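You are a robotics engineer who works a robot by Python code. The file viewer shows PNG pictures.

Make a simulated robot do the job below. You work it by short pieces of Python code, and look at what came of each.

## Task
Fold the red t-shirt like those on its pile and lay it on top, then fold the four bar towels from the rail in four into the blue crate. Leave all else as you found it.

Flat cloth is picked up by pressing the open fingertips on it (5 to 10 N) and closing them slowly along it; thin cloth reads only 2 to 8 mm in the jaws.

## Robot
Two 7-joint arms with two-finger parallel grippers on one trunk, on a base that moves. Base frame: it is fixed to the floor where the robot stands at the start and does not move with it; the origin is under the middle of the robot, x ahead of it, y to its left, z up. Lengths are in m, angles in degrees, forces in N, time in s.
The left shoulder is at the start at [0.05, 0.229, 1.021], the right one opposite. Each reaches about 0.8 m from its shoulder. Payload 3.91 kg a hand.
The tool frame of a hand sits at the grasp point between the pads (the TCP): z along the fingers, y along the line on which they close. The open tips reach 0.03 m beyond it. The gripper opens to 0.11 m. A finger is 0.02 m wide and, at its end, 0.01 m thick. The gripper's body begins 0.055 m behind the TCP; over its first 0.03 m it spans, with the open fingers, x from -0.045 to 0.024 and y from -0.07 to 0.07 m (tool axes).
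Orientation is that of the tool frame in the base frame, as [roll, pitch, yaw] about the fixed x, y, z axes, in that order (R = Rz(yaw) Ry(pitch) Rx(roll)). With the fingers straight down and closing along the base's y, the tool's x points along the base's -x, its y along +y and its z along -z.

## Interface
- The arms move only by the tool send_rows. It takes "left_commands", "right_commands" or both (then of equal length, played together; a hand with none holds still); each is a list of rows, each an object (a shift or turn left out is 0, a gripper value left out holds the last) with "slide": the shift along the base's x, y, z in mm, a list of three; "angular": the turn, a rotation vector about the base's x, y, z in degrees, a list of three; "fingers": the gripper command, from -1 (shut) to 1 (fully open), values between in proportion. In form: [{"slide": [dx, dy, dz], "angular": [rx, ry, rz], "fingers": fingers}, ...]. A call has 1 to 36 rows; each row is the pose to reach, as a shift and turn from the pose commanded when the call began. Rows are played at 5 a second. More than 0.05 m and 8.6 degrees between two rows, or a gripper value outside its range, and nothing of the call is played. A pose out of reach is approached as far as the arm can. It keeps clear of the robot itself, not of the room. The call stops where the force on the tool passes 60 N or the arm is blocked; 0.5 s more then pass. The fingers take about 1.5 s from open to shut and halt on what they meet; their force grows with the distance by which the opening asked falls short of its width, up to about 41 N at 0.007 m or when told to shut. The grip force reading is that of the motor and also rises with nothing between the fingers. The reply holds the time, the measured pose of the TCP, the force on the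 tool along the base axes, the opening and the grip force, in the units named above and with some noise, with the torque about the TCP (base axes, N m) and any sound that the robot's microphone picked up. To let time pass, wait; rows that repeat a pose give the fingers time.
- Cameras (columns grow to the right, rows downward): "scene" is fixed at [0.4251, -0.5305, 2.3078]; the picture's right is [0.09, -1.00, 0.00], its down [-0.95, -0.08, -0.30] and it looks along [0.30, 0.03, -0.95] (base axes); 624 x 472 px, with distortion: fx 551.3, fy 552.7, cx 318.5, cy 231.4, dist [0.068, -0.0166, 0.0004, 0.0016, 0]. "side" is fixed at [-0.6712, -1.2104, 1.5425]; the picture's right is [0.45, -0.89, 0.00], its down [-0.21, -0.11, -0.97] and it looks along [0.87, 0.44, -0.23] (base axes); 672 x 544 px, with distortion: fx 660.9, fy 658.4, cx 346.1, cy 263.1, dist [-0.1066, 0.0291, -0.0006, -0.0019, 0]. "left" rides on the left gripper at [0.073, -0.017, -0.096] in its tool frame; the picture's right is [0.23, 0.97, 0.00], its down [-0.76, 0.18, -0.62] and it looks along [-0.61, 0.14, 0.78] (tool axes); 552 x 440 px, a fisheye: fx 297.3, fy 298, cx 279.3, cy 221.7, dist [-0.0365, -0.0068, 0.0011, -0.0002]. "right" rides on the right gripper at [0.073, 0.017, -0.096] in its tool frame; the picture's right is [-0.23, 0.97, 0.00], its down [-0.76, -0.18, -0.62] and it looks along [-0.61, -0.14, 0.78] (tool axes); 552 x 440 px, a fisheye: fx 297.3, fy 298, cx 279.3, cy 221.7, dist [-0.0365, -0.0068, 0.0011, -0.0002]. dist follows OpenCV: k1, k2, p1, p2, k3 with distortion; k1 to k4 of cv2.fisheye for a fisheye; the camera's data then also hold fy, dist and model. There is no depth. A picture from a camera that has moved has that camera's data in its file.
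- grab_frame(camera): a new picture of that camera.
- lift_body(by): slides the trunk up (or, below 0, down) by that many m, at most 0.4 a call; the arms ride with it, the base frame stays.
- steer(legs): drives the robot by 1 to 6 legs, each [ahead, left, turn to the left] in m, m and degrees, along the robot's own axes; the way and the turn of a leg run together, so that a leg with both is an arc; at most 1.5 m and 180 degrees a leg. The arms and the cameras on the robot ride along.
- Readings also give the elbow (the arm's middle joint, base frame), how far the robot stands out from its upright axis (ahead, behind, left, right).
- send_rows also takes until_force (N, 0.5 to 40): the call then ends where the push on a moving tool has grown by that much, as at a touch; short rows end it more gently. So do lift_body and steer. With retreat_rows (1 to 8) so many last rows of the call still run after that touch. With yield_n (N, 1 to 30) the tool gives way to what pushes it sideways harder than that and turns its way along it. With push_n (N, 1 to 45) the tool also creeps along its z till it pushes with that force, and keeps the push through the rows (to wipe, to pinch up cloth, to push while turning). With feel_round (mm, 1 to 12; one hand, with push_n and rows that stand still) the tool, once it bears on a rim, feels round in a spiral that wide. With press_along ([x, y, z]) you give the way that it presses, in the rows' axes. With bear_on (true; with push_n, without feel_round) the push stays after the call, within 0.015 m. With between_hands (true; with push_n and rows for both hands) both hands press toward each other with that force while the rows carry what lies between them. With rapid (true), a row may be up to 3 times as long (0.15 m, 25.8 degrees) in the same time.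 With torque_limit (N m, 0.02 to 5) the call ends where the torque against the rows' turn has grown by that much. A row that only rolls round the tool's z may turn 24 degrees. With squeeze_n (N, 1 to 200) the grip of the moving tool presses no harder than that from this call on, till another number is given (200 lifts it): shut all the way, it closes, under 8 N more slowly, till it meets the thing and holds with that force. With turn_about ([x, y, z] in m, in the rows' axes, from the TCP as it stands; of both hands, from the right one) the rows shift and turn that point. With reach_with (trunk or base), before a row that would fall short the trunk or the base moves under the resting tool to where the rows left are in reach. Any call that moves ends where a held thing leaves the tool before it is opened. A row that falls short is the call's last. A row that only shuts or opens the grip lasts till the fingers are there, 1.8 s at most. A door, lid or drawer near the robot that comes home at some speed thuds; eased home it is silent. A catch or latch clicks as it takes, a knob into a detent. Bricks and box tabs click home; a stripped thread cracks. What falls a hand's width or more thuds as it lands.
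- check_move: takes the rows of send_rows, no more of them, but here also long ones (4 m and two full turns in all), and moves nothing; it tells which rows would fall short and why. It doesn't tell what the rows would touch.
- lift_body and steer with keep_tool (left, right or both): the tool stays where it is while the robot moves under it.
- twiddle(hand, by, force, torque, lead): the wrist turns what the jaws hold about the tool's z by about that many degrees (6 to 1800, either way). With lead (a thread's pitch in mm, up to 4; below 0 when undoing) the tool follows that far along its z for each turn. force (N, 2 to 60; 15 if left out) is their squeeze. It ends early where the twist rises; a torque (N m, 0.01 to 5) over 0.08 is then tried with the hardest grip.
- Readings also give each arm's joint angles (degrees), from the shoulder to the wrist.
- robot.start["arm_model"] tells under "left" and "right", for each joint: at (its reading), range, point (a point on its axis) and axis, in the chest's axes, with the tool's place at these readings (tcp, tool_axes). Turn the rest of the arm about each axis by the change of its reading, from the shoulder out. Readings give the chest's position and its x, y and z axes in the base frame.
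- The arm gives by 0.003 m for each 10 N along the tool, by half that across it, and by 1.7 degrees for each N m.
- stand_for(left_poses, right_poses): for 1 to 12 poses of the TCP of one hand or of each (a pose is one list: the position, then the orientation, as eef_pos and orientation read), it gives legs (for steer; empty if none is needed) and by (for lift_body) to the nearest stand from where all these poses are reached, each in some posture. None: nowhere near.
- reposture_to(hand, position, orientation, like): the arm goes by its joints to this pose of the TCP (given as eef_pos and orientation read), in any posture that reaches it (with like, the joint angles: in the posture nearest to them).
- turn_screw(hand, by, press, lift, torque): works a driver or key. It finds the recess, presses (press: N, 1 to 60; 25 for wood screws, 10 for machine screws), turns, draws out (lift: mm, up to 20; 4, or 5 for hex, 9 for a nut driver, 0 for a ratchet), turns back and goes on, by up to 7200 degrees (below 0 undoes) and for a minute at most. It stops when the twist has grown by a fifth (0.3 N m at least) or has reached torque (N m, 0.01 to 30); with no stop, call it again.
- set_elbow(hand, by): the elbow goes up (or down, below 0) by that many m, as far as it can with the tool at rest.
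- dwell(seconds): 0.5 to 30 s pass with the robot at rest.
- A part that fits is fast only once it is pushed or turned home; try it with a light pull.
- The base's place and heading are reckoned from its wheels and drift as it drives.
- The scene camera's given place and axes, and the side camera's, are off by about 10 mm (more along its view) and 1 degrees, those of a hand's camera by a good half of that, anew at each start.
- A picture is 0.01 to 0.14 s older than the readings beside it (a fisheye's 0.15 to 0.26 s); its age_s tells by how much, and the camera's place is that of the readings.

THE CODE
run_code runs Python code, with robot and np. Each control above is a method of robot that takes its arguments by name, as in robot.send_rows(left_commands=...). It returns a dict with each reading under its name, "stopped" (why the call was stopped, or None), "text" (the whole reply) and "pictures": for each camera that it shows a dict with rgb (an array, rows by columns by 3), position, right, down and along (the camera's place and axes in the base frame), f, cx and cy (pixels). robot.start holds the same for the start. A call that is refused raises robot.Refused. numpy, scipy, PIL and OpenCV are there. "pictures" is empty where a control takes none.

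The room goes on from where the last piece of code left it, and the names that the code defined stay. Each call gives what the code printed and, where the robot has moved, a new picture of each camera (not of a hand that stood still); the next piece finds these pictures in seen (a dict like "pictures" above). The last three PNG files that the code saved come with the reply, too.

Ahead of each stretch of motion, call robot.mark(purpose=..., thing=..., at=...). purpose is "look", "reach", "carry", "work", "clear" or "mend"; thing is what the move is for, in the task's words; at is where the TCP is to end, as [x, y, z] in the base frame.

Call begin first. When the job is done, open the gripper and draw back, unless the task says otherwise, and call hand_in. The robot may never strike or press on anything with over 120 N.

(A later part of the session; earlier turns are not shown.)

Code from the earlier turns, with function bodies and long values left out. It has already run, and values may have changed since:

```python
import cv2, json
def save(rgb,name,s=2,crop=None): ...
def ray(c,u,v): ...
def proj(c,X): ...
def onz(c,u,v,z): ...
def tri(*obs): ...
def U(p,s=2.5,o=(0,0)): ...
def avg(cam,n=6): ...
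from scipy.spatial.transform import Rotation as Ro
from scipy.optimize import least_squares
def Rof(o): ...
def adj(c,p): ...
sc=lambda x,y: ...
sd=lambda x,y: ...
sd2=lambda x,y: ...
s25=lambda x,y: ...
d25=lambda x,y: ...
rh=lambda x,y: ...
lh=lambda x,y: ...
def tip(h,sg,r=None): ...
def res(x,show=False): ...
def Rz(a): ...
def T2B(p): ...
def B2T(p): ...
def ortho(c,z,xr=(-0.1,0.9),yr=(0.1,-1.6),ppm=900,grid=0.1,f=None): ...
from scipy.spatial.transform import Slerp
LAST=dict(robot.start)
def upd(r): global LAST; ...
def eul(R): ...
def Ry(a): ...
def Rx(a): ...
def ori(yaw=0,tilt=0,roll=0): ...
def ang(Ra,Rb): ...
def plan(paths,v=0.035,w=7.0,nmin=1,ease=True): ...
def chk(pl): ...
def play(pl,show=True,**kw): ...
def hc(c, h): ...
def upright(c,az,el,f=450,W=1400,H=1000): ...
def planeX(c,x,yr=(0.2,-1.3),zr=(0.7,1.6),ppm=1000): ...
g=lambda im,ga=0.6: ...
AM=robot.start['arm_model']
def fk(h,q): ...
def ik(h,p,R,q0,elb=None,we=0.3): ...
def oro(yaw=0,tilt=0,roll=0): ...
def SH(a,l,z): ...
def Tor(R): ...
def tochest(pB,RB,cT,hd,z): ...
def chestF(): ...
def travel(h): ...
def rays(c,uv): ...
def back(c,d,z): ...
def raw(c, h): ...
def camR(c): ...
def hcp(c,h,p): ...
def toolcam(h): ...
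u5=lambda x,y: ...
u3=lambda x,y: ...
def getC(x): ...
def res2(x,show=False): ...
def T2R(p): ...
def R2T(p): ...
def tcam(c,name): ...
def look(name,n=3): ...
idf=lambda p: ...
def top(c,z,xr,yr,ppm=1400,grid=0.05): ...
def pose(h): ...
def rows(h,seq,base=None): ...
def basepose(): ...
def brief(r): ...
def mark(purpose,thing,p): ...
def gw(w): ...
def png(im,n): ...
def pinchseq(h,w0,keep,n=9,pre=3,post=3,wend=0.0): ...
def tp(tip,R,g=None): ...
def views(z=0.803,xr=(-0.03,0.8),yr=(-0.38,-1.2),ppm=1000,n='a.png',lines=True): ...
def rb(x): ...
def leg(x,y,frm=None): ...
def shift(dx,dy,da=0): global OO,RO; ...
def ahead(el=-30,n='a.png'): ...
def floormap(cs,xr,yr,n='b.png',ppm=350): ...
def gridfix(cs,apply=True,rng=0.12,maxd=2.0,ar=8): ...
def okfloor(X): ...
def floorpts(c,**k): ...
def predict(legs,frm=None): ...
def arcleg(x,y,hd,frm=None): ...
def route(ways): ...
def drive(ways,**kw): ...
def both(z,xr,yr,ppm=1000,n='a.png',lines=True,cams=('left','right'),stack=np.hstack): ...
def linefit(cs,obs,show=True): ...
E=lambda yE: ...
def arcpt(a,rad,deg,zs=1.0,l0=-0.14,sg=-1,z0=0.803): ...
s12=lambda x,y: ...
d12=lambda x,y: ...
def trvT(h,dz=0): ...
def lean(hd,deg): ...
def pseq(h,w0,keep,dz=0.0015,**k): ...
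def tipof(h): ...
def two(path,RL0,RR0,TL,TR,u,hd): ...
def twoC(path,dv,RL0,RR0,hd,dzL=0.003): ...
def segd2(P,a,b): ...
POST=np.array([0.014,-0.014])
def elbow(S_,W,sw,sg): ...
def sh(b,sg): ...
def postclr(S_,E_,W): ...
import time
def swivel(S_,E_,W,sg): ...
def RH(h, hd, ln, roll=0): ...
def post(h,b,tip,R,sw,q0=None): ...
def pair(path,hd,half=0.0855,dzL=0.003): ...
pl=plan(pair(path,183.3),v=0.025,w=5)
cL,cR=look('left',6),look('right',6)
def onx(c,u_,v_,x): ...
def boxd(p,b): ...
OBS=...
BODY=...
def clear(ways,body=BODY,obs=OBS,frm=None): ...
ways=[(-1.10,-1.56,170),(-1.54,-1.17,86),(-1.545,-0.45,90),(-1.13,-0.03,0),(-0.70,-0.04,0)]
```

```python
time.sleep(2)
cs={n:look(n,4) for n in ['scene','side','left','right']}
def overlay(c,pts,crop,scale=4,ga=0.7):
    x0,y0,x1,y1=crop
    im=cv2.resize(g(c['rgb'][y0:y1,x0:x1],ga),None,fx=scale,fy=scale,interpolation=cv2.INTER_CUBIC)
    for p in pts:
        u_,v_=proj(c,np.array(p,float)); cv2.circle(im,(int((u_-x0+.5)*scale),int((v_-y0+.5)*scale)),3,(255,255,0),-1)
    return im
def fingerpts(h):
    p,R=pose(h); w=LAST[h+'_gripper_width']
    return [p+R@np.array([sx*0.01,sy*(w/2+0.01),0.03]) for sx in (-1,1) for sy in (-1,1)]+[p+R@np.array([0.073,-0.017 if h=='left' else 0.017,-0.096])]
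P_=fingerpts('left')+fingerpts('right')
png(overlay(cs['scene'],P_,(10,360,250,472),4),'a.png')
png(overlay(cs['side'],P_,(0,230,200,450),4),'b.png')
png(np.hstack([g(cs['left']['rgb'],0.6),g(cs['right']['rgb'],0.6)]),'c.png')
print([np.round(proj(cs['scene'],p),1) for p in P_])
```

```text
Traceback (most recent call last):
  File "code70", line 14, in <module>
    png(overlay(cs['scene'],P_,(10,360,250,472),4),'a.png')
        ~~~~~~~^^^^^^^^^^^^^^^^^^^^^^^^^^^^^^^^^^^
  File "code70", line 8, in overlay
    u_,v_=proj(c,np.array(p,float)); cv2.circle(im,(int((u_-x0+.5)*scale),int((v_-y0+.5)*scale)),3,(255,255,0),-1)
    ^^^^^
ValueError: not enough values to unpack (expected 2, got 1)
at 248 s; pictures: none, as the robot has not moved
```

```python
def pj(c,p): return np.array(proj(c,np.array(p,float))).ravel()
def overlay(c,pts,crop,scale=4,ga=0.7):
    x0,y0,x1,y1=crop
    im=cv2.resize(g(c['rgb'][y0:y1,x0:x1],ga),None,fx=scale,fy=scale,interpolation=cv2.INTER_CUBIC)
    for p in pts:
        u_,v_=pj(c,p); cv2.circle(im,(int((u_-x0+.5)*scale),int((v_-y0+.5)*scale)),3,(255,255,0),-1)
    return im
cs={n:look(n,3) for n in ['scene','side','left','right']}
png(overlay(cs['scene'],P_,(10,360,250,472),4),'a.png')
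png(overlay(cs['side'],P_,(0,230,200,450),4),'b.png')
png(np.hstack([g(cs['left']['rgb'],0.6),g(cs['right']['rgb'],0.6)]),'c.png')
print([np.round(pj(cs['scene'],p),1) for p in P_]); brief(upd(LAST))
```

```text
[array([116.7, 383.4]), array([114.2, 378.9]), array([107.8, 379.7]), array([105.1, 375.1]), array([ 39.7, 429.4]), array([184.7, 409. ]), array([185.9, 413.3]), array([194., 413.]), array([195. , 417.2]), array([192.2, 496.7])]
t=237.2 stop=None
 l T[-0.2483  0.0147  1.1639] rpyT[107.8   0.2  90.5] F[-0.7  0.3 -2. ] w=0.0063 gf=13.1 elbT[-0.52  0.16  0.97] q[23, -3, -41, 132, -32, -92, -63]
 r T[-0.249  -0.1583  1.1606] rpyT[-108.1   -0.4  -90.1] F[-2.5  0.7 -3. ] w=0.0075 gf=17.2 elbT[-0.52 -0.3   0.97] q[22, 8, -33, 140, -21, -92, -63]
 baseT [-0.7   -0.04  -0.     1.252] out [0.48, 0.3, 0.3, 0.33]
 stops so far: 1 | cut short: leg 2, 4
at 256 s; pictures: a.png, b.png, c.png
```

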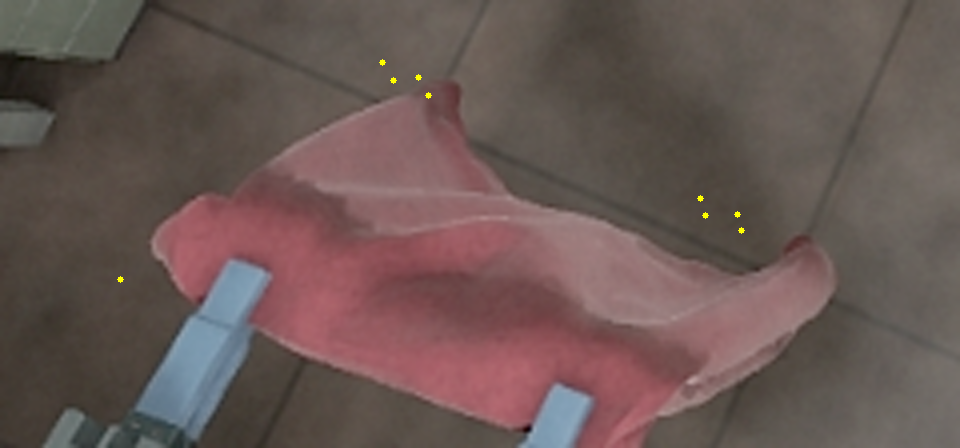

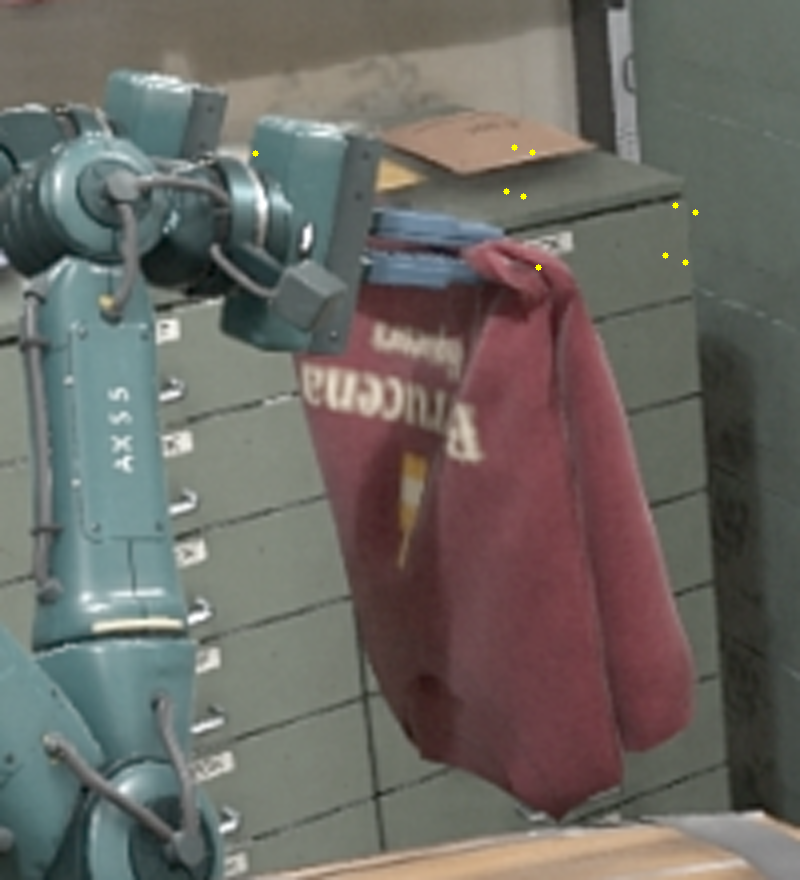

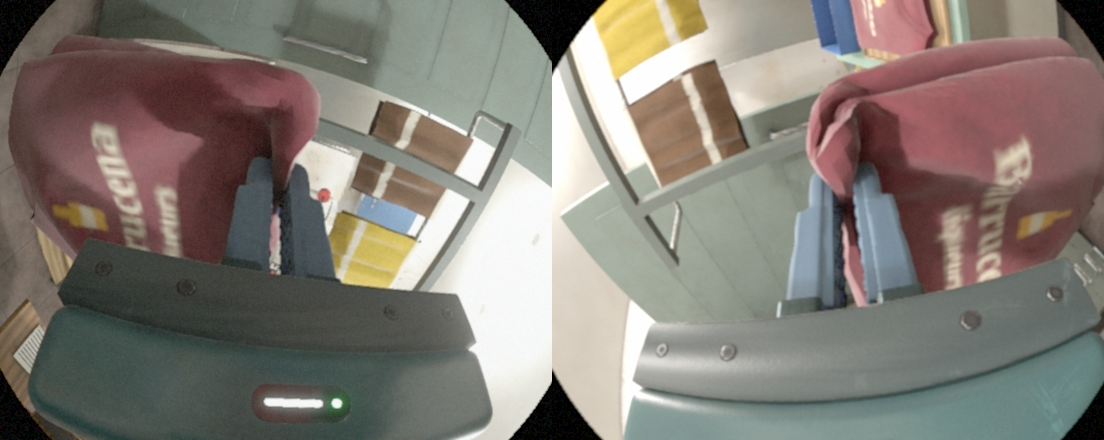

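```python
def topc(h):
    P=fingerpts(h)[:4]; P=sorted(P,key=lambda p:-p[2])[:2]; return sorted(P,key=lambda p:-p[1])
def fitbase(obs,apply=True):
    b=np.array([*basepose()[:2],0])
    def f(x): return np.concatenate([(pj(c,Rz(x[2])@(p-b)+b+[x[0],x[1],0])-uv)*w for c,p,uv,w in obs])
    s=least_squares(f,[0,0,0.],x_scale=[.01,.01,1]); print(s.x.round(4),s.fun.round(1))
    if apply: shift(*s.x); print(np.round(basepose(),3))
    return s.x
obs=[(cs['scene'],p,np.array(uv),1) for p,uv in zip(topc('left')+topc('right'),[(67,424.5),(77,426.5),(148.75,455.25),(158,458)])]
obs.append((cs['side'],topc('right')[1],np.array((124.5,287.5)),0.5))
x=fitbase(obs)
cs={n:look(n,2) for n in ['scene','side','left','right']}
def lines(c,segs,scale=2,ga=0.6):
    im=cv2.resize(g(c['rgb'],ga),None,fx=scale,fy=scale,interpolation=cv2.INTER_CUBIC)
    for a,b_ in segs:
        pts=[np.array(a)+(np.array(b_)-np.array(a))*s for s in np.linspace(0,1,40)]
        pts=[(pj(c,p)+.5)*scale for p in pts if (p-c['position'])@c['along']>0.02]
        if len(pts)>1: cv2.polylines(im,[np.int32(pts)],False,(255,255,0),1)
    return im
SEG=[((0.0,0,0.8),(0.0,0,1.43)),((0.0,-0.028,0.8),(0.0,-0.028,1.43)),((0,0.127,1.43),(0,-1.27,1.43)),((0,0.127,1.46),(0,-1.27,1.46)),((0,0,0.799),(0,-1.148,0.799)),((0,0,0.799),(0.768,0,0.799)),((0.195,0.1,1.45),(0.195,-1.2,1.45))]
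png(lines(cs['left'],SEG),'a.png'); png(lines(cs['right'],SEG),'b.png')
```

```text
[-0.1017  0.0068  2.1929] [-0.8 -1.2 -1.3  0.3  0.7 -0.1  1.   1.   1.1  1. ]
[-0.802 -0.033  2.193  1.252]
at 262 s; pictures: a.png, b.png
```

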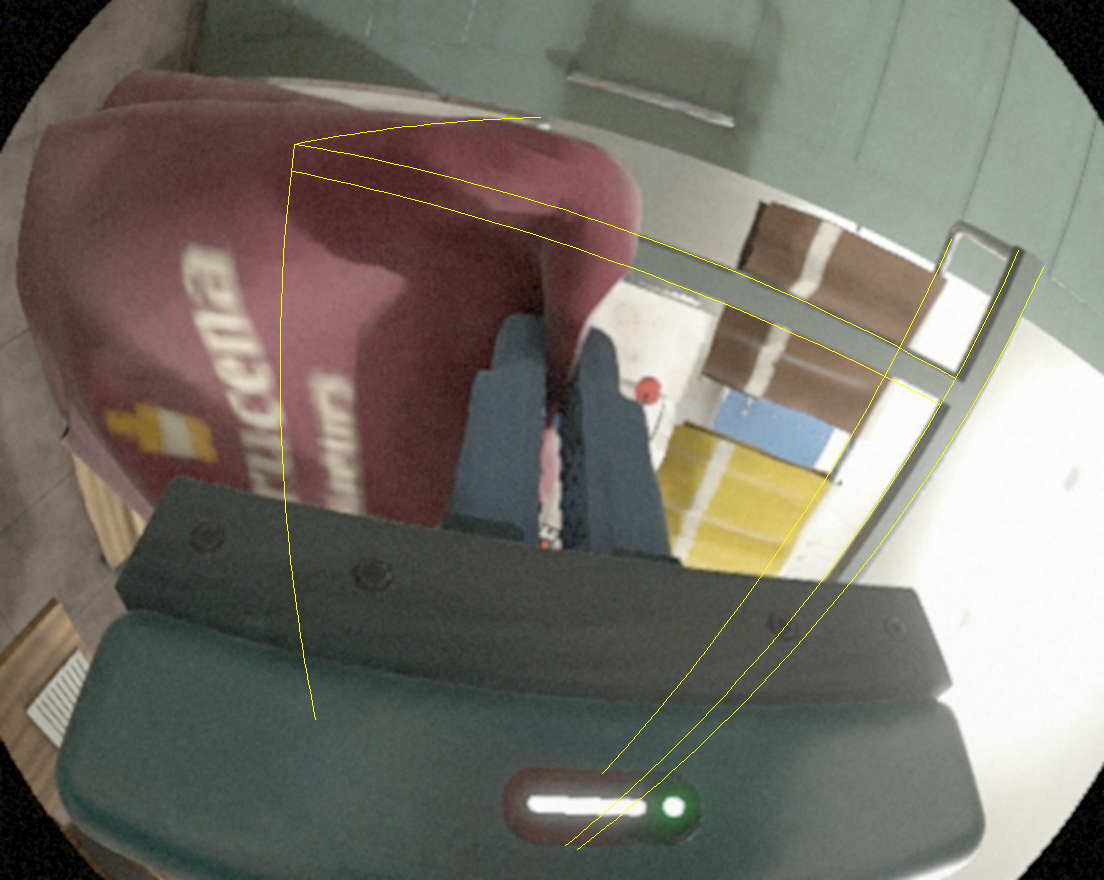

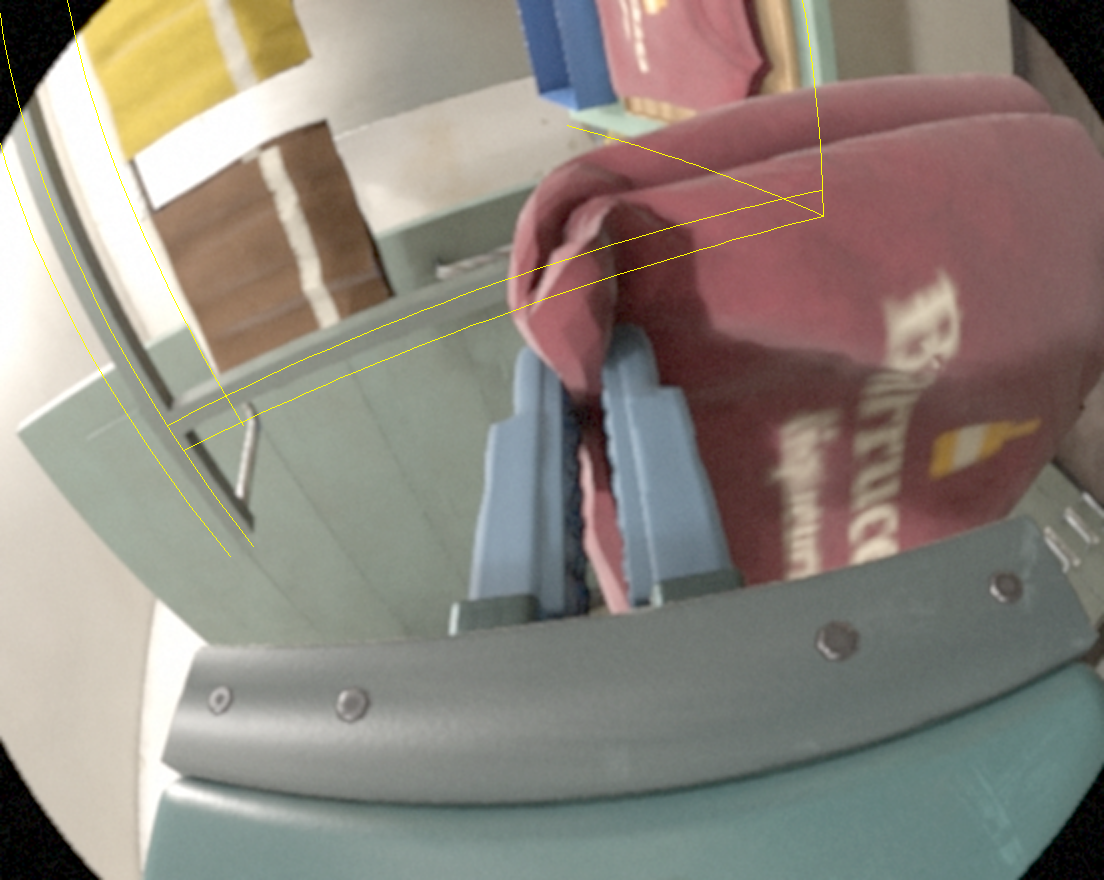

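```python
def jac(h,q):
    p,R,pts=fk(h,q); J=np.zeros((6,7))
    for i in range(7):
        d=np.zeros(7); d[i]=0.01; p2,R2,_=fk(h,q+d)
        J[:3,i]=(p2-p)/0.01; J[3:,i]=Ro.from_matrix(R2@R.T).as_rotvec()/0.01
    return p,R,J
def simarm(h,q,seq,b,Wq=np.ones(7),sub=2):
    """seq: [(p,R,..)] table frame; min-norm tracking"""
    c=np.array([b[0],b[1],b[3]]); Rb=Rz(b[2]); q=np.array(q,float); out=[]
    for w in seq:
        pt=Rb.T@(w[0]-c); Rt=Rb.T@w[1]
        for k_ in range(6):
            p,R,J=jac(h,q); e=np.r_[pt-p,Ro.from_matrix(Rt@R.T).as_rotvec()]
            Jw=J/Wq; dq=(Jw.T@np.linalg.solve(Jw@Jw.T+1e-9*np.eye(6),e))/Wq
            q=q+dq*(0.5 if k_<2 else 1)
        out.append((q.copy(),fk(h,q)[2]@Rb.T+c))
    return out
bF=(0.98,-0.788,183.3,1.252)
for h,q0,q1 in [('left',[63,24,-99,98,55,-74,-8],[92,26,-98,132,16,-104,12]),('right',[61,34,-98,103,53,-71,-13],[85,41,-93,139,12,-98,4])]:
    o=simarm(h,q0,pl[h],bF); print(h,o[-1][0].round(),q1,o[-1][1][3].round(2))
print(np.round(AM['left']['point'],3))
```

```text
left [  91.   26.  -97.  133.   17. -104.   11.] [92, 26, -98, 132, 16, -104, 12] [ 0.66 -1.15  1.26]
right [ 85.  41. -93. 140.  12. -98.   4.] [85, 41, -93, 139, 12, -98, 4] [ 0.66 -0.39  1.23]
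[[ 0.05   0.165  0.   ]
 [ 0.05   0.229  0.   ]
 [ 0.106  0.233  0.074]
 [ 0.244  0.223  0.243]
 [ 0.304  0.154  0.278]
 [ 0.413 -0.013  0.321]
 [ 0.413 -0.014  0.266]]
at 262 s; pictures: none, as the robot has not moved
```

```python
def ptsclr(P_,w):
    # clearance of the left arm to the post (square, half 0.014)
    S_,E_,W=P_[1],P_[3],P_[5]; p,R=w[0],w[1]
    cam=p+R@np.array([0.073,-0.017,-0.096])
    d=[np.linalg.norm(S_[:2]-POST)-0.09,segd2(POST,S_[:2],E_[:2])-0.055,np.linalg.norm(E_[:2]-POST)-0.062,segd2(POST,E_[:2],W[:2])-0.046,segd2(POST,W[:2],p[:2])-0.045,np.linalg.norm(cam[:2]-POST)-0.03]
    return np.array(d)-0.016
def dense(ws,n=3):
    out=[]
    for a,b_ in zip(ws[:-1],ws[1:]):
        sl=Slerp([0,1],Ro.from_matrix([a[1],b_[1]]))
        for s in np.arange(1,n+1)/n: out.append((a[0]+(b_[0]-a[0])*s,sl(s).as_matrix(),None))
    return out
def laypath(rl,rr,ln=42,yc=-0.234):
    return [((0.225,yc,1.025),62,None,rl*0.7,rr*0.7),((0.32,yc,0.915),ln+7,None,rl,rr),((0.365,yc,0.864),ln,None,rl,rr),((0.395,yc,0.875),ln+3,None,rl,rr)]
def evalb(b,rl,rr,ln=42,verbose=False,hands=('left',)):
    res={}
    for h in hands:
        q0=np.array(LAST[h+'_joint angles']); p,R,_=fk(h,q0); c=np.array([b[0],b[1],b[3]]); Rb=Rz(b[2])
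        ws=[(c+Rb@p,Rb@R,None)]+pair(laypath(rl,rr,ln),0)[h]; sq=dense(ws,3)
        o=simarm(h,q0,sq,b); cl=np.array([ptsclr(P_,w) for (q,P_),w in zip(o,sq)]); Q=np.array([q for q,_ in o])
        res[h]=(cl.min(0),Q)
        if verbose:
            for (q,P_),w,c_ in zip(o,sq,cl): print(h,q.round(),P_[3].round(2),P_[5].round(2),c_.round(3) if h=='left' else '')
    return res
for bx in (-0.32,-0.35):
  for hd in (0,-5,-10):
    for cz in (1.15,1.20):
      for rl in (10,20):
        r_=evalb((bx,-0.23,hd,cz),rl,5,hands=('left','right'))
        print(bx,hd,cz,rl,r_['left'][0].round(3),'q2',r_['left'][1][:,1].min().round(),'q4',r_['left'][1][:,3].min().round(),r_['right'][1][:,3].min().round())
```

```text
-0.32 0 1.15 10 [ 0.178 -0.007 -0.014  0.001  0.099  0.049] q2 -10.0 q4 56.0 64.0
-0.32 0 1.15 20 [0.178 0.008 0.001 0.017 0.106 0.052] q2 -15.0 q4 45.0 64.0
-0.32 0 1.2 10 [ 0.178 -0.006 -0.013 -0.     0.099  0.049] q2 -10.0 q4 50.0 59.0
-0.32 0 1.2 20 [0.178 0.011 0.004 0.02  0.106 0.052] q2 -15.0 q4 37.0 59.0
-0.32 -5 1.15 10 [ 0.158 -0.011 -0.018 -0.003  0.101  0.067] q2 -6.0 q4 64.0 56.0
-0.32 -5 1.15 20 [ 0.158  0.004 -0.003  0.013  0.123  0.073] q2 -9.0 q4 55.0 56.0
-0.32 -5 1.2 10 [ 0.158 -0.011 -0.018 -0.005  0.101  0.067] q2 -5.0 q4 59.0 50.0
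-0.32 -5 1.2 20 [ 0.158  0.004 -0.003  0.013  0.123  0.073] q2 -9.0 q4 49.0 50.0
-0.32 -10 1.15 10 [ 0.139 -0.014 -0.021 -0.006  0.101  0.069] q2 -2.0 q4 72.0 46.0
-0.32 -10 1.15 20 [ 0.139  0.001 -0.006  0.01   0.126  0.077] q2 -4.0 q4 64.0 46.0
-0.32 -10 1.2 10 [ 0.139 -0.016 -0.023 -0.009  0.101  0.069] q2 -1.0 q4 67.0 38.0
-0.32 -10 1.2 20 [ 0.139 -0.001 -0.008  0.008  0.126  0.077] q2 -4.0 q4 58.0 38.0
-0.35 0 1.15 10 [ 0.208  0.005 -0.002  0.011  0.098  0.042] q2 -12.0 q4 41.0 52.0
-0.35 0 1.15 20 [0.208 0.023 0.016 0.031 0.104 0.046] q2 -17.0 q4 23.0 52.0
-0.35 0 1.2 10 [0.208 0.007 0.    0.012 0.098 0.042] q2 -12.0 q4 32.0 45.0
-0.35 0 1.2 20 [0.208 0.02  0.013 0.023 0.104 0.046] q2 -20.0 q4 8.0 45.0
-0.35 -5 1.15 10 [ 0.188 -0.    -0.007  0.006  0.101  0.061] q2 -6.0 q4 52.0 40.0
-0.35 -5 1.15 20 [0.188 0.015 0.008 0.024 0.122 0.068] q2 -10.0 q4 41.0 40.0
-0.35 -5 1.2 10 [ 0.188  0.001 -0.006  0.006  0.101  0.061] q2 -6.0 q4 46.0 31.0
-0.35 -5 1.2 20 [0.188 0.018 0.011 0.027 0.122 0.068] q2 -11.0 q4 31.0 31.0
-0.35 -10 1.15 10 [ 0.169 -0.004 -0.011  0.003  0.101  0.069] q2 -2.0 q4 61.0 23.0
-0.35 -10 1.15 20 [0.169 0.01  0.003 0.019 0.126 0.077] q2 -5.0 q4 52.0 23.0
-0.35 -10 1.2 10 [ 0.169 -0.005 -0.012  0.001  0.101  0.069] q2 -1.0 q4 56.0 8.0
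-0.35 -10 1.2 20 [0.169 0.011 0.004 0.02  0.126 0.077] q2 -5.0 q4 45.0 8.0
at 262 s; pictures: none, as the robot has not moved
```

```python
def evalb(b,rl,rr,ln=42,verbose=False,hands=('left',),Q0=None,path=None):
    res={}
    for h in hands:
        q0=np.array(Q0 if (Q0 is not None and h=='left') else LAST[h+'_joint angles']); p,R,_=fk(h,q0); c=np.array([b[0],b[1],b[3]]); Rb=Rz(b[2])
        ws=[(c+Rb@p,Rb@R,None)]+pair(path or laypath(rl,rr,ln),0)[h]; sq=dense(ws,3)
        o=simarm(h,q0,sq,b); cl=np.array([ptsclr(P_,w) for (q,P_),w in zip(o,sq)]); Q=np.array([q for q,_ in o])
        res[h]=(cl.min(0),Q)
        if verbose:
            for (q,P_),w,c_ in zip(o,sq,cl): print(h,q.round(),P_[3].round(2),P_[5].round(2),round(swivel(P_[1],P_[3],P_[5],1 if h=='left' else -1)),c_.round(3) if h=='left' else '')
    return res
evalb((-0.35,-0.23,-4,1.17),22,8,verbose=True,hands=('left','right'))
b=(0,0,0,1.25)
for sw in (0,-8):
    Q0=post('left',b,np.array([0.48,0.085,1.154]),RH('left',0,72),sw)[0]; print(Q0.round())
    evalb((-0.35,-0.23,-4,1.17),22,8,verbose=True,Q0=Q0)
```

```text
left [ 25.  -4. -38. 126. -33. -93. -63.] [-0.14 -0.05  0.9 ] [-0.04 -0.2   1.14] 12 [0.192 0.088 0.081 0.087 0.122 0.064]
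left [ 28.  -4. -34. 119. -34. -94. -62.] [-0.13 -0.05  0.91] [-0.   -0.2   1.13] 12 [0.192 0.075 0.068 0.071 0.123 0.068]
left [ 31.  -5. -31. 110. -36. -95. -61.] [-0.11 -0.05  0.92] [ 0.04 -0.21  1.13] 12 [0.192 0.061 0.054 0.056 0.13  0.079]
left [ 33.  -6. -29.  99. -35. -92. -59.] [-0.1  -0.06  0.92] [ 0.08 -0.22  1.1 ] 12 [0.192 0.055 0.048 0.048 0.15  0.107]
left [ 37.  -7. -28.  87. -34. -88. -56.] [-0.09 -0.07  0.93] [ 0.12 -0.22  1.08] 11 [0.192 0.045 0.038 0.041 0.175 0.139]
left [ 42.  -9. -26.  72. -33. -84. -53.] [-0.07 -0.08  0.95] [ 0.17 -0.23  1.05] 11 [0.192 0.035 0.028 0.037 0.204 0.172]
left [ 45.  -9. -25.  64. -32. -81. -52.] [-0.06 -0.08  0.97] [ 0.19 -0.23  1.04] 11 [0.192 0.03  0.023 0.034 0.216 0.188]
left [ 48. -10. -24.  55. -30. -78. -51.] [-0.05 -0.09  0.98] [ 0.21 -0.23  1.03] 11 [0.192 0.025 0.018 0.032 0.23  0.205]
left [ 53. -12. -23.  44. -29. -74. -50.] [-0.04 -0.09  1.  ] [ 0.23 -0.23  1.02] 12 [0.192 0.023 0.016 0.031 0.244 0.221]
left [ 55. -12. -23.  40. -29. -71. -48.] [-0.03 -0.09  1.01] [ 0.24 -0.23  1.02] 12 [0.192 0.022 0.015 0.031 0.249 0.229]
left [ 58. -12. -23.  36. -30. -69. -47.] [-0.03 -0.1   1.02] [ 0.24 -0.23  1.02] 13 [0.192 0.021 0.014 0.03  0.255 0.237]
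left [ 60. -13. -23.  30. -30. -66. -45.] [-0.02 -0.1   1.04] [ 0.25 -0.23  1.02] 14 [0.192 0.022 0.015 0.031 0.26  0.244]
right [ 25.   6. -32. 131. -15. -89. -64.] [-0.17 -0.49  0.9 ] [-0.05 -0.36  1.14] 17 
right [ 28.   3. -30. 122. -10. -85. -64.] [-0.16 -0.48  0.9 ] [-0.01 -0.35  1.13] 17 
right [ 32.   1. -29. 113.  -5. -82. -65.] [-0.14 -0.47  0.92] [ 0.03 -0.34  1.13] 16 
right [ 34.   1. -28. 103.  -1. -77. -66.] [-0.13 -0.47  0.92] [ 0.07 -0.34  1.11] 16 
right [ 36.  -0. -27.  92.   2. -72. -67.] [-0.12 -0.47  0.93] [ 0.11 -0.35  1.08] 16 
right [ 40.  -2. -26.  79.   6. -67. -69.] [-0.1  -0.46  0.95] [ 0.16 -0.35  1.06] 16 
right [ 43.  -3. -25.  71.   7. -65. -70.] [-0.09 -0.46  0.96] [ 0.18 -0.35  1.05] 16 
right [ 47.  -4. -25.  62.   8. -62. -72.] [-0.08 -0.45  0.97] [ 0.2  -0.35  1.04] 16 
right [ 51.  -6. -24.  52.  10. -59. -73.] [-0.06 -0.44  0.99] [ 0.22 -0.35  1.03] 16 
right [ 52.  -6. -24.  49.  10. -56. -74.] [-0.06 -0.44  1.  ] [ 0.23 -0.35  1.03] 16 
right [ 54.  -7. -24.  45.  10. -54. -74.] [-0.05 -0.44  1.01] [ 0.23 -0.35  1.03] 16 
right [ 57.  -7. -24.  41.  10. -51. -75.] [-0.05 -0.43  1.02] [ 0.24 -0.35  1.03] 16 
[ 15. -10. -32. 136. -31. -86. -76.]
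left [ 18. -11. -29. 128. -35. -87. -74.] [-0.18 -0.08  0.89] [-0.04 -0.18  1.14] 0 [0.192 0.133 0.126 0.104 0.101 0.045]
left [ 22. -13. -27. 120. -39. -87. -72.] [-0.16 -0.09  0.9 ] [-0.   -0.19  1.13] -1 [0.192 0.119 0.112 0.097 0.113 0.059]
left [ 27. -14. -24. 110. -43. -88. -69.] [-0.14 -0.1   0.91] [ 0.04 -0.21  1.13] -1 [0.192 0.105 0.098 0.091 0.13  0.079]
left [ 29. -14. -22.  99. -42. -85. -66.] [-0.13 -0.1   0.92] [ 0.08 -0.22  1.1 ] -1 [0.192 0.095 0.088 0.082 0.15  0.107]
left [ 33. -15. -19.  87. -42. -83. -63.] [-0.11 -0.1   0.93] [ 0.12 -0.22  1.08] -1 [0.192 0.082 0.075 0.074 0.175 0.139]
left [ 39. -15. -17.  72. -42. -79. -59.] [-0.09 -0.11  0.95] [ 0.17 -0.23  1.05] -1 [0.192 0.066 0.059 0.065 0.204 0.172]
left [ 42. -15. -15.  64. -41. -77. -57.] [-0.08 -0.11  0.96] [ 0.19 -0.23  1.04] -1 [0.192 0.058 0.051 0.06  0.216 0.188]
left [ 46. -15. -14.  55. -39. -75. -56.] [-0.06 -0.11  0.98] [ 0.21 -0.23  1.03] 0 [0.192 0.049 0.042 0.055 0.23  0.205]
left [ 52. -16. -13.  44. -38. -71. -53.] [-0.05 -0.11  1.  ] [ 0.23 -0.23  1.02] 1 [0.192 0.041 0.034 0.049 0.244 0.221]
left [ 54. -15. -13.  40. -39. -69. -52.] [-0.04 -0.11  1.01] [ 0.24 -0.23  1.02] 1 [0.192 0.038 0.031 0.047 0.249 0.229]
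left [ 57. -16. -13.  36. -39. -67. -50.] [-0.03 -0.11  1.02] [ 0.24 -0.23  1.02] 2 [0.192 0.035 0.028 0.044 0.255 0.237]
left [ 60. -16. -13.  30. -39. -64. -47.] [-0.02 -0.11  1.04] [ 0.25 -0.23  1.02] 3 [0.192 0.033 0.026 0.042 0.26  0.244]
[ 11. -16. -29. 136. -33. -82. -82.]
left [ 15. -18. -27. 128. -38. -82. -80.] [-0.2  -0.11  0.89] [-0.04 -0.18  1.14] -9 [0.192 0.164 0.157 0.111 0.101 0.045]
left [ 19. -19. -23. 120. -43. -83. -78.] [-0.18 -0.12  0.9 ] [-0.   -0.19  1.13] -9 [0.192 0.151 0.144 0.11  0.113 0.059]
left [ 24. -20. -20. 110. -47. -83. -74.] [-0.16 -0.13  0.91] [ 0.04 -0.21  1.13] -9 [0.192 0.136 0.129 0.108 0.13  0.079]
left [ 27. -20. -17.  99. -47. -81. -71.] [-0.14 -0.13  0.92] [ 0.08 -0.22  1.1 ] -9 [0.192 0.123 0.116 0.101 0.15  0.107]
left [ 32. -20. -14.  87. -47. -79. -67.] [-0.12 -0.13  0.93] [ 0.12 -0.22  1.08] -9 [0.192 0.106 0.099 0.093 0.175 0.139]
left [ 38. -19. -11.  72. -47. -76. -62.] [-0.1  -0.13  0.95] [ 0.17 -0.23  1.05] -8 [0.192 0.087 0.08  0.083 0.204 0.172]
left [ 42. -19.  -9.  64. -46. -75. -60.] [-0.08 -0.12  0.96] [ 0.19 -0.23  1.04] -8 [0.192 0.076 0.069 0.076 0.216 0.188]
left [ 46. -19.  -8.  55. -45. -72. -58.] [-0.07 -0.12  0.98] [ 0.21 -0.23  1.03] -7 [0.192 0.065 0.058 0.069 0.23  0.205]
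left [ 51. -18.  -6.  44. -44. -69. -55.] [-0.05 -0.12  1.  ] [ 0.23 -0.23  1.02] -7 [0.192 0.053 0.046 0.06  0.244 0.221]
left [ 53. -18.  -6.  40. -44. -67. -54.] [-0.04 -0.12  1.01] [ 0.24 -0.23  1.02] -6 [0.192 0.049 0.042 0.057 0.249 0.229]
left [ 56. -18.  -6.  36. -45. -65. -51.] [-0.04 -0.12  1.02] [ 0.24 -0.23  1.02] -5 [0.192 0.044 0.037 0.053 0.255 0.237]
left [ 59. -17.  -6.  30. -45. -63. -49.] [-0.03 -0.12  1.04] [ 0.25 -0.23  1.02] -3 [0.192 0.04  0.033 0.049 0.26  0.244]
at 262 s; pictures: none, as the robot has not moved
```

```python
OBS2={'barrel':(-1.125,-0.495,-0.88,-0.48),'leg':(-0.62,-0.58,-0.51,-0.47),'bshelf':(-0.5,-0.305,-0.8,-0.54),'postL':(0,0.028,-0.028,0)}
B2=[((0,0),0.305),((0.05,0.229),0.09),((0.19,-0.265),0.065),((0.17,0.20),0.065),((0.365,0.135),0.03),((0.50,0.12),0.03),((0.50,-0.12),0.03)]
clear([(-0.60,-0.115,-9),(-0.47,-0.185,-5.5),(-0.35,-0.235,-1)],B2,OBS2)
r=drive([(-0.60,-0.115,-9)])
```

```text
(-0.6, -0.115, -9) [  0.21  -0.07 -11.19] {'barrel': (0.019, 2), 'leg': (0.05, 0), 'bshelf': (0.069, 2), 'postL': (0.069, 5)}
(-0.47, -0.185, -5.5) [ 0.14 -0.05  3.5 ] {'barrel': (-0.009, 0), 'leg': (0.0, 0), 'bshelf': (0.008, 2), 'postL': (0.041, 5)}
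(-0.35, -0.235, -1) [ 0.12 -0.04  4.5 ] {'barrel': (-0.024, 0), 'leg': (-0.0, 0), 'bshelf': (0.0, 0), 'postL': (0.045, 4)}
[[0.206, -0.07, -11.193]]
odo vs commanded [-0.002 -0.003  0.002]
t=264.4 stop=None
 l T[-0.1431 -0.1288  1.1635] rpyT[107.8   0.2  81.4] F[-0.5  0.3 -1.9] w=0.0063 gf=13.4 elbT[-0.39  0.05  0.97] q[23, -3, -41, 132, -32, -92, -63]
 r T[-0.171  -0.2996  1.1599] rpyT[-108.2   -0.4  -99.2] F[-2.1  0.8 -3.3] w=0.0075 gf=17.4 elbT[-0.46 -0.4   0.97] q[22, 8, -33, 140, -21, -92, -63]
 baseT [-0.598 -0.112 -9.002  1.252] out [0.48, 0.3, 0.3, 0.33]
 stops so far: 1
at 265 s; pictures: scene, right, left, side
```

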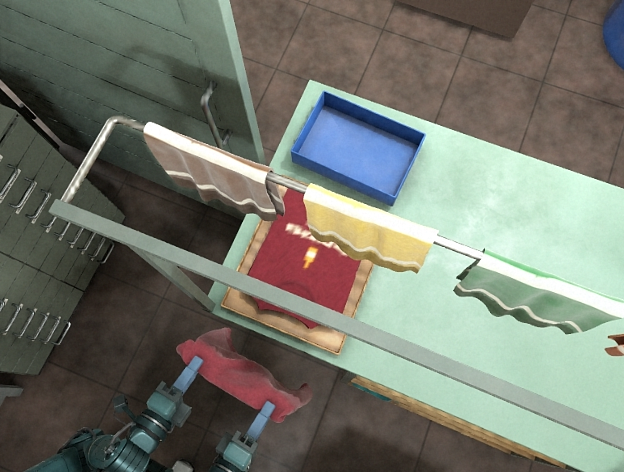

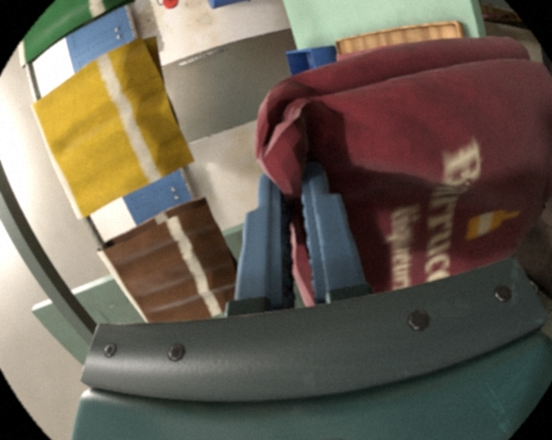

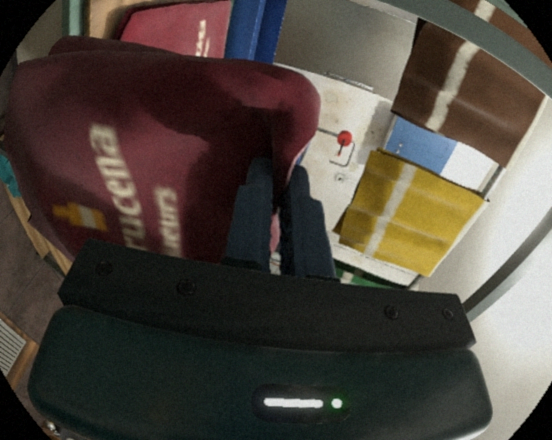

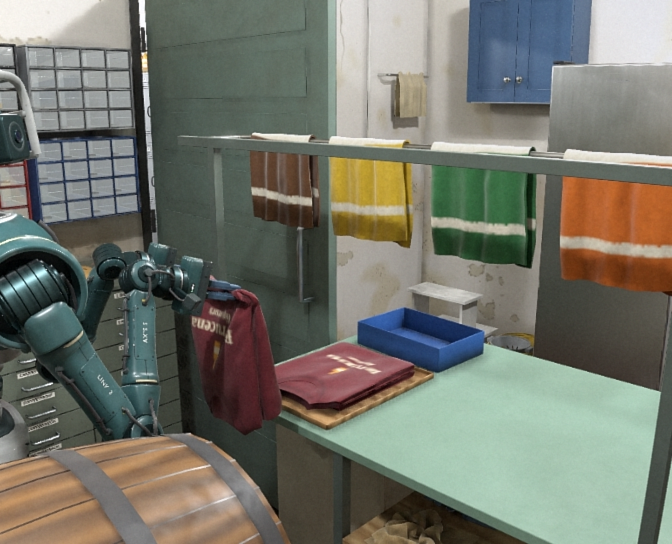

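```python
cs={n:look(n,3) for n in ['scene','side','left','right']}
P_=topc('left')+topc('right')+[fingerpts('left')[4],fingerpts('right')[4]]
png(overlay(cs['scene'],P_,(90,300,330,472),4),'a.png')
png(overlay(cs['side'],P_,(120,230,320,450),4),'b.png')
png(np.hstack([lines(cs['left'],SEG,1.5),lines(cs['right'],SEG,1.5)]),'c.png')
```

```text
at 273 s; pictures: a.png, b.png, c.png
```

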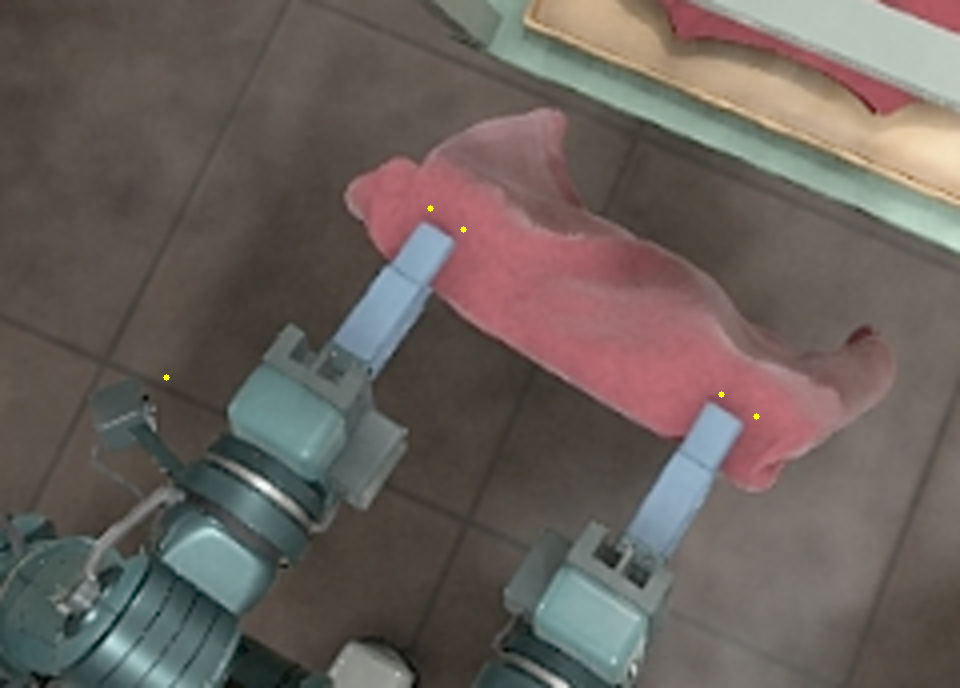

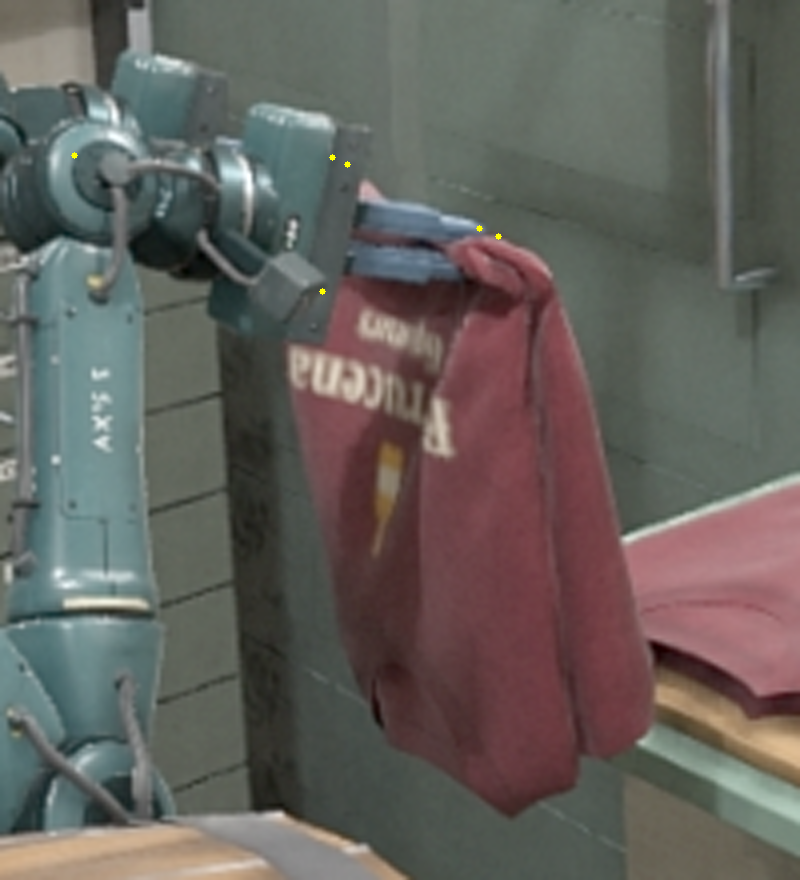

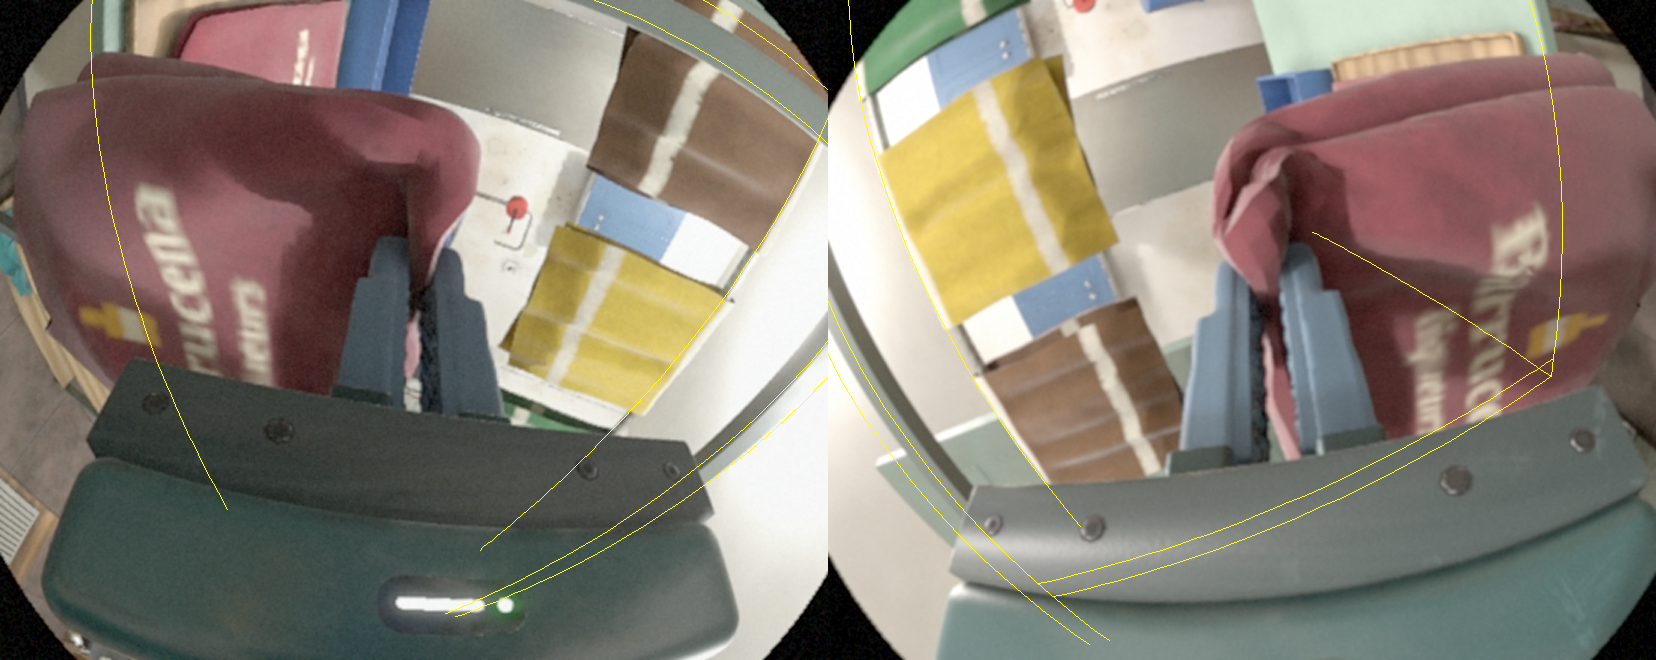

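```python
cr=lambda u_,v_,x0,y0,s=4:np.array([x0+u_/s-.5,y0+v_/s-.5])
obs=[(cs['scene'],p,cr(*uv,90,300),1) for p,uv in zip(topc('left')+topc('right'),[(420,222),(455,243),(706,403),(742,424)])]
x=fitbase(obs)
cs={n:look(n,2) for n in ['scene','side','left','right']}
print('bottle',tri((cs['side'],*cr(389,483,120,230)),(cs['left'],*cr(122,322,0,0,1.5)),(cs['right'],*cr(1563-828,337,0,0,1.5))))
print('tips',tipof('left'),tipof('right'))
print('low tip',tri((cs['side'],*cr(513,817,120,230)),(cs['scene'],*cr(868,328,90,300))))
print('hem r',tri((cs['side'],*cr(650,730,120,230)),(cs['scene'],*cr(868,328,90,300))))
print('camera body',tri((cs['side'],*cr(30,140,120,230)),(cs['scene'],*cr(92,400,90,300))), onz(cs['scene'],*cr(92,400,90,300),1.185), fingerpts('left')[4])
png(top(cs['scene'],0.84,(-0.03,0.47),(0.02,-0.44),1600),'a.png')
png(top(cs['side'],0.84,(-0.03,0.47),(0.02,-0.44),1600),'b.png')
```

```text
[-0.0076  0.0001  0.4189] [-0.7 -0.5 -1.1 -0.6  1.   0.4  0.7  0.6]
[-0.605 -0.112 -8.583  1.252]
bottle (array([-0.1478, -0.2141,  1.    ]), [np.float64(0.002073868893493293), np.float64(0.003194643027475926), np.float64(0.005181847565682256)])
tips [-0.1222 -0.1294  1.1543] [-0.1491 -0.3008  1.1505]
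low tip (array([-0.1006, -0.3147,  0.8155]), [np.float64(0.03747142774953135), np.float64(0.03747142774953135)])
hem r (array([-0.0711, -0.3405,  0.8648]), [np.float64(0.0017570232510797166), np.float64(0.0017570232510797363)])
camera body (array([-0.2457, -0.0189,  1.1855]), [np.float64(0.0034880994684396345), np.float64(0.0034880994684396488)]) [-0.2487 -0.0166  1.185 ] [-0.2358 -0.0394  1.1764]
at 280 s; pictures: a.png, b.png
```

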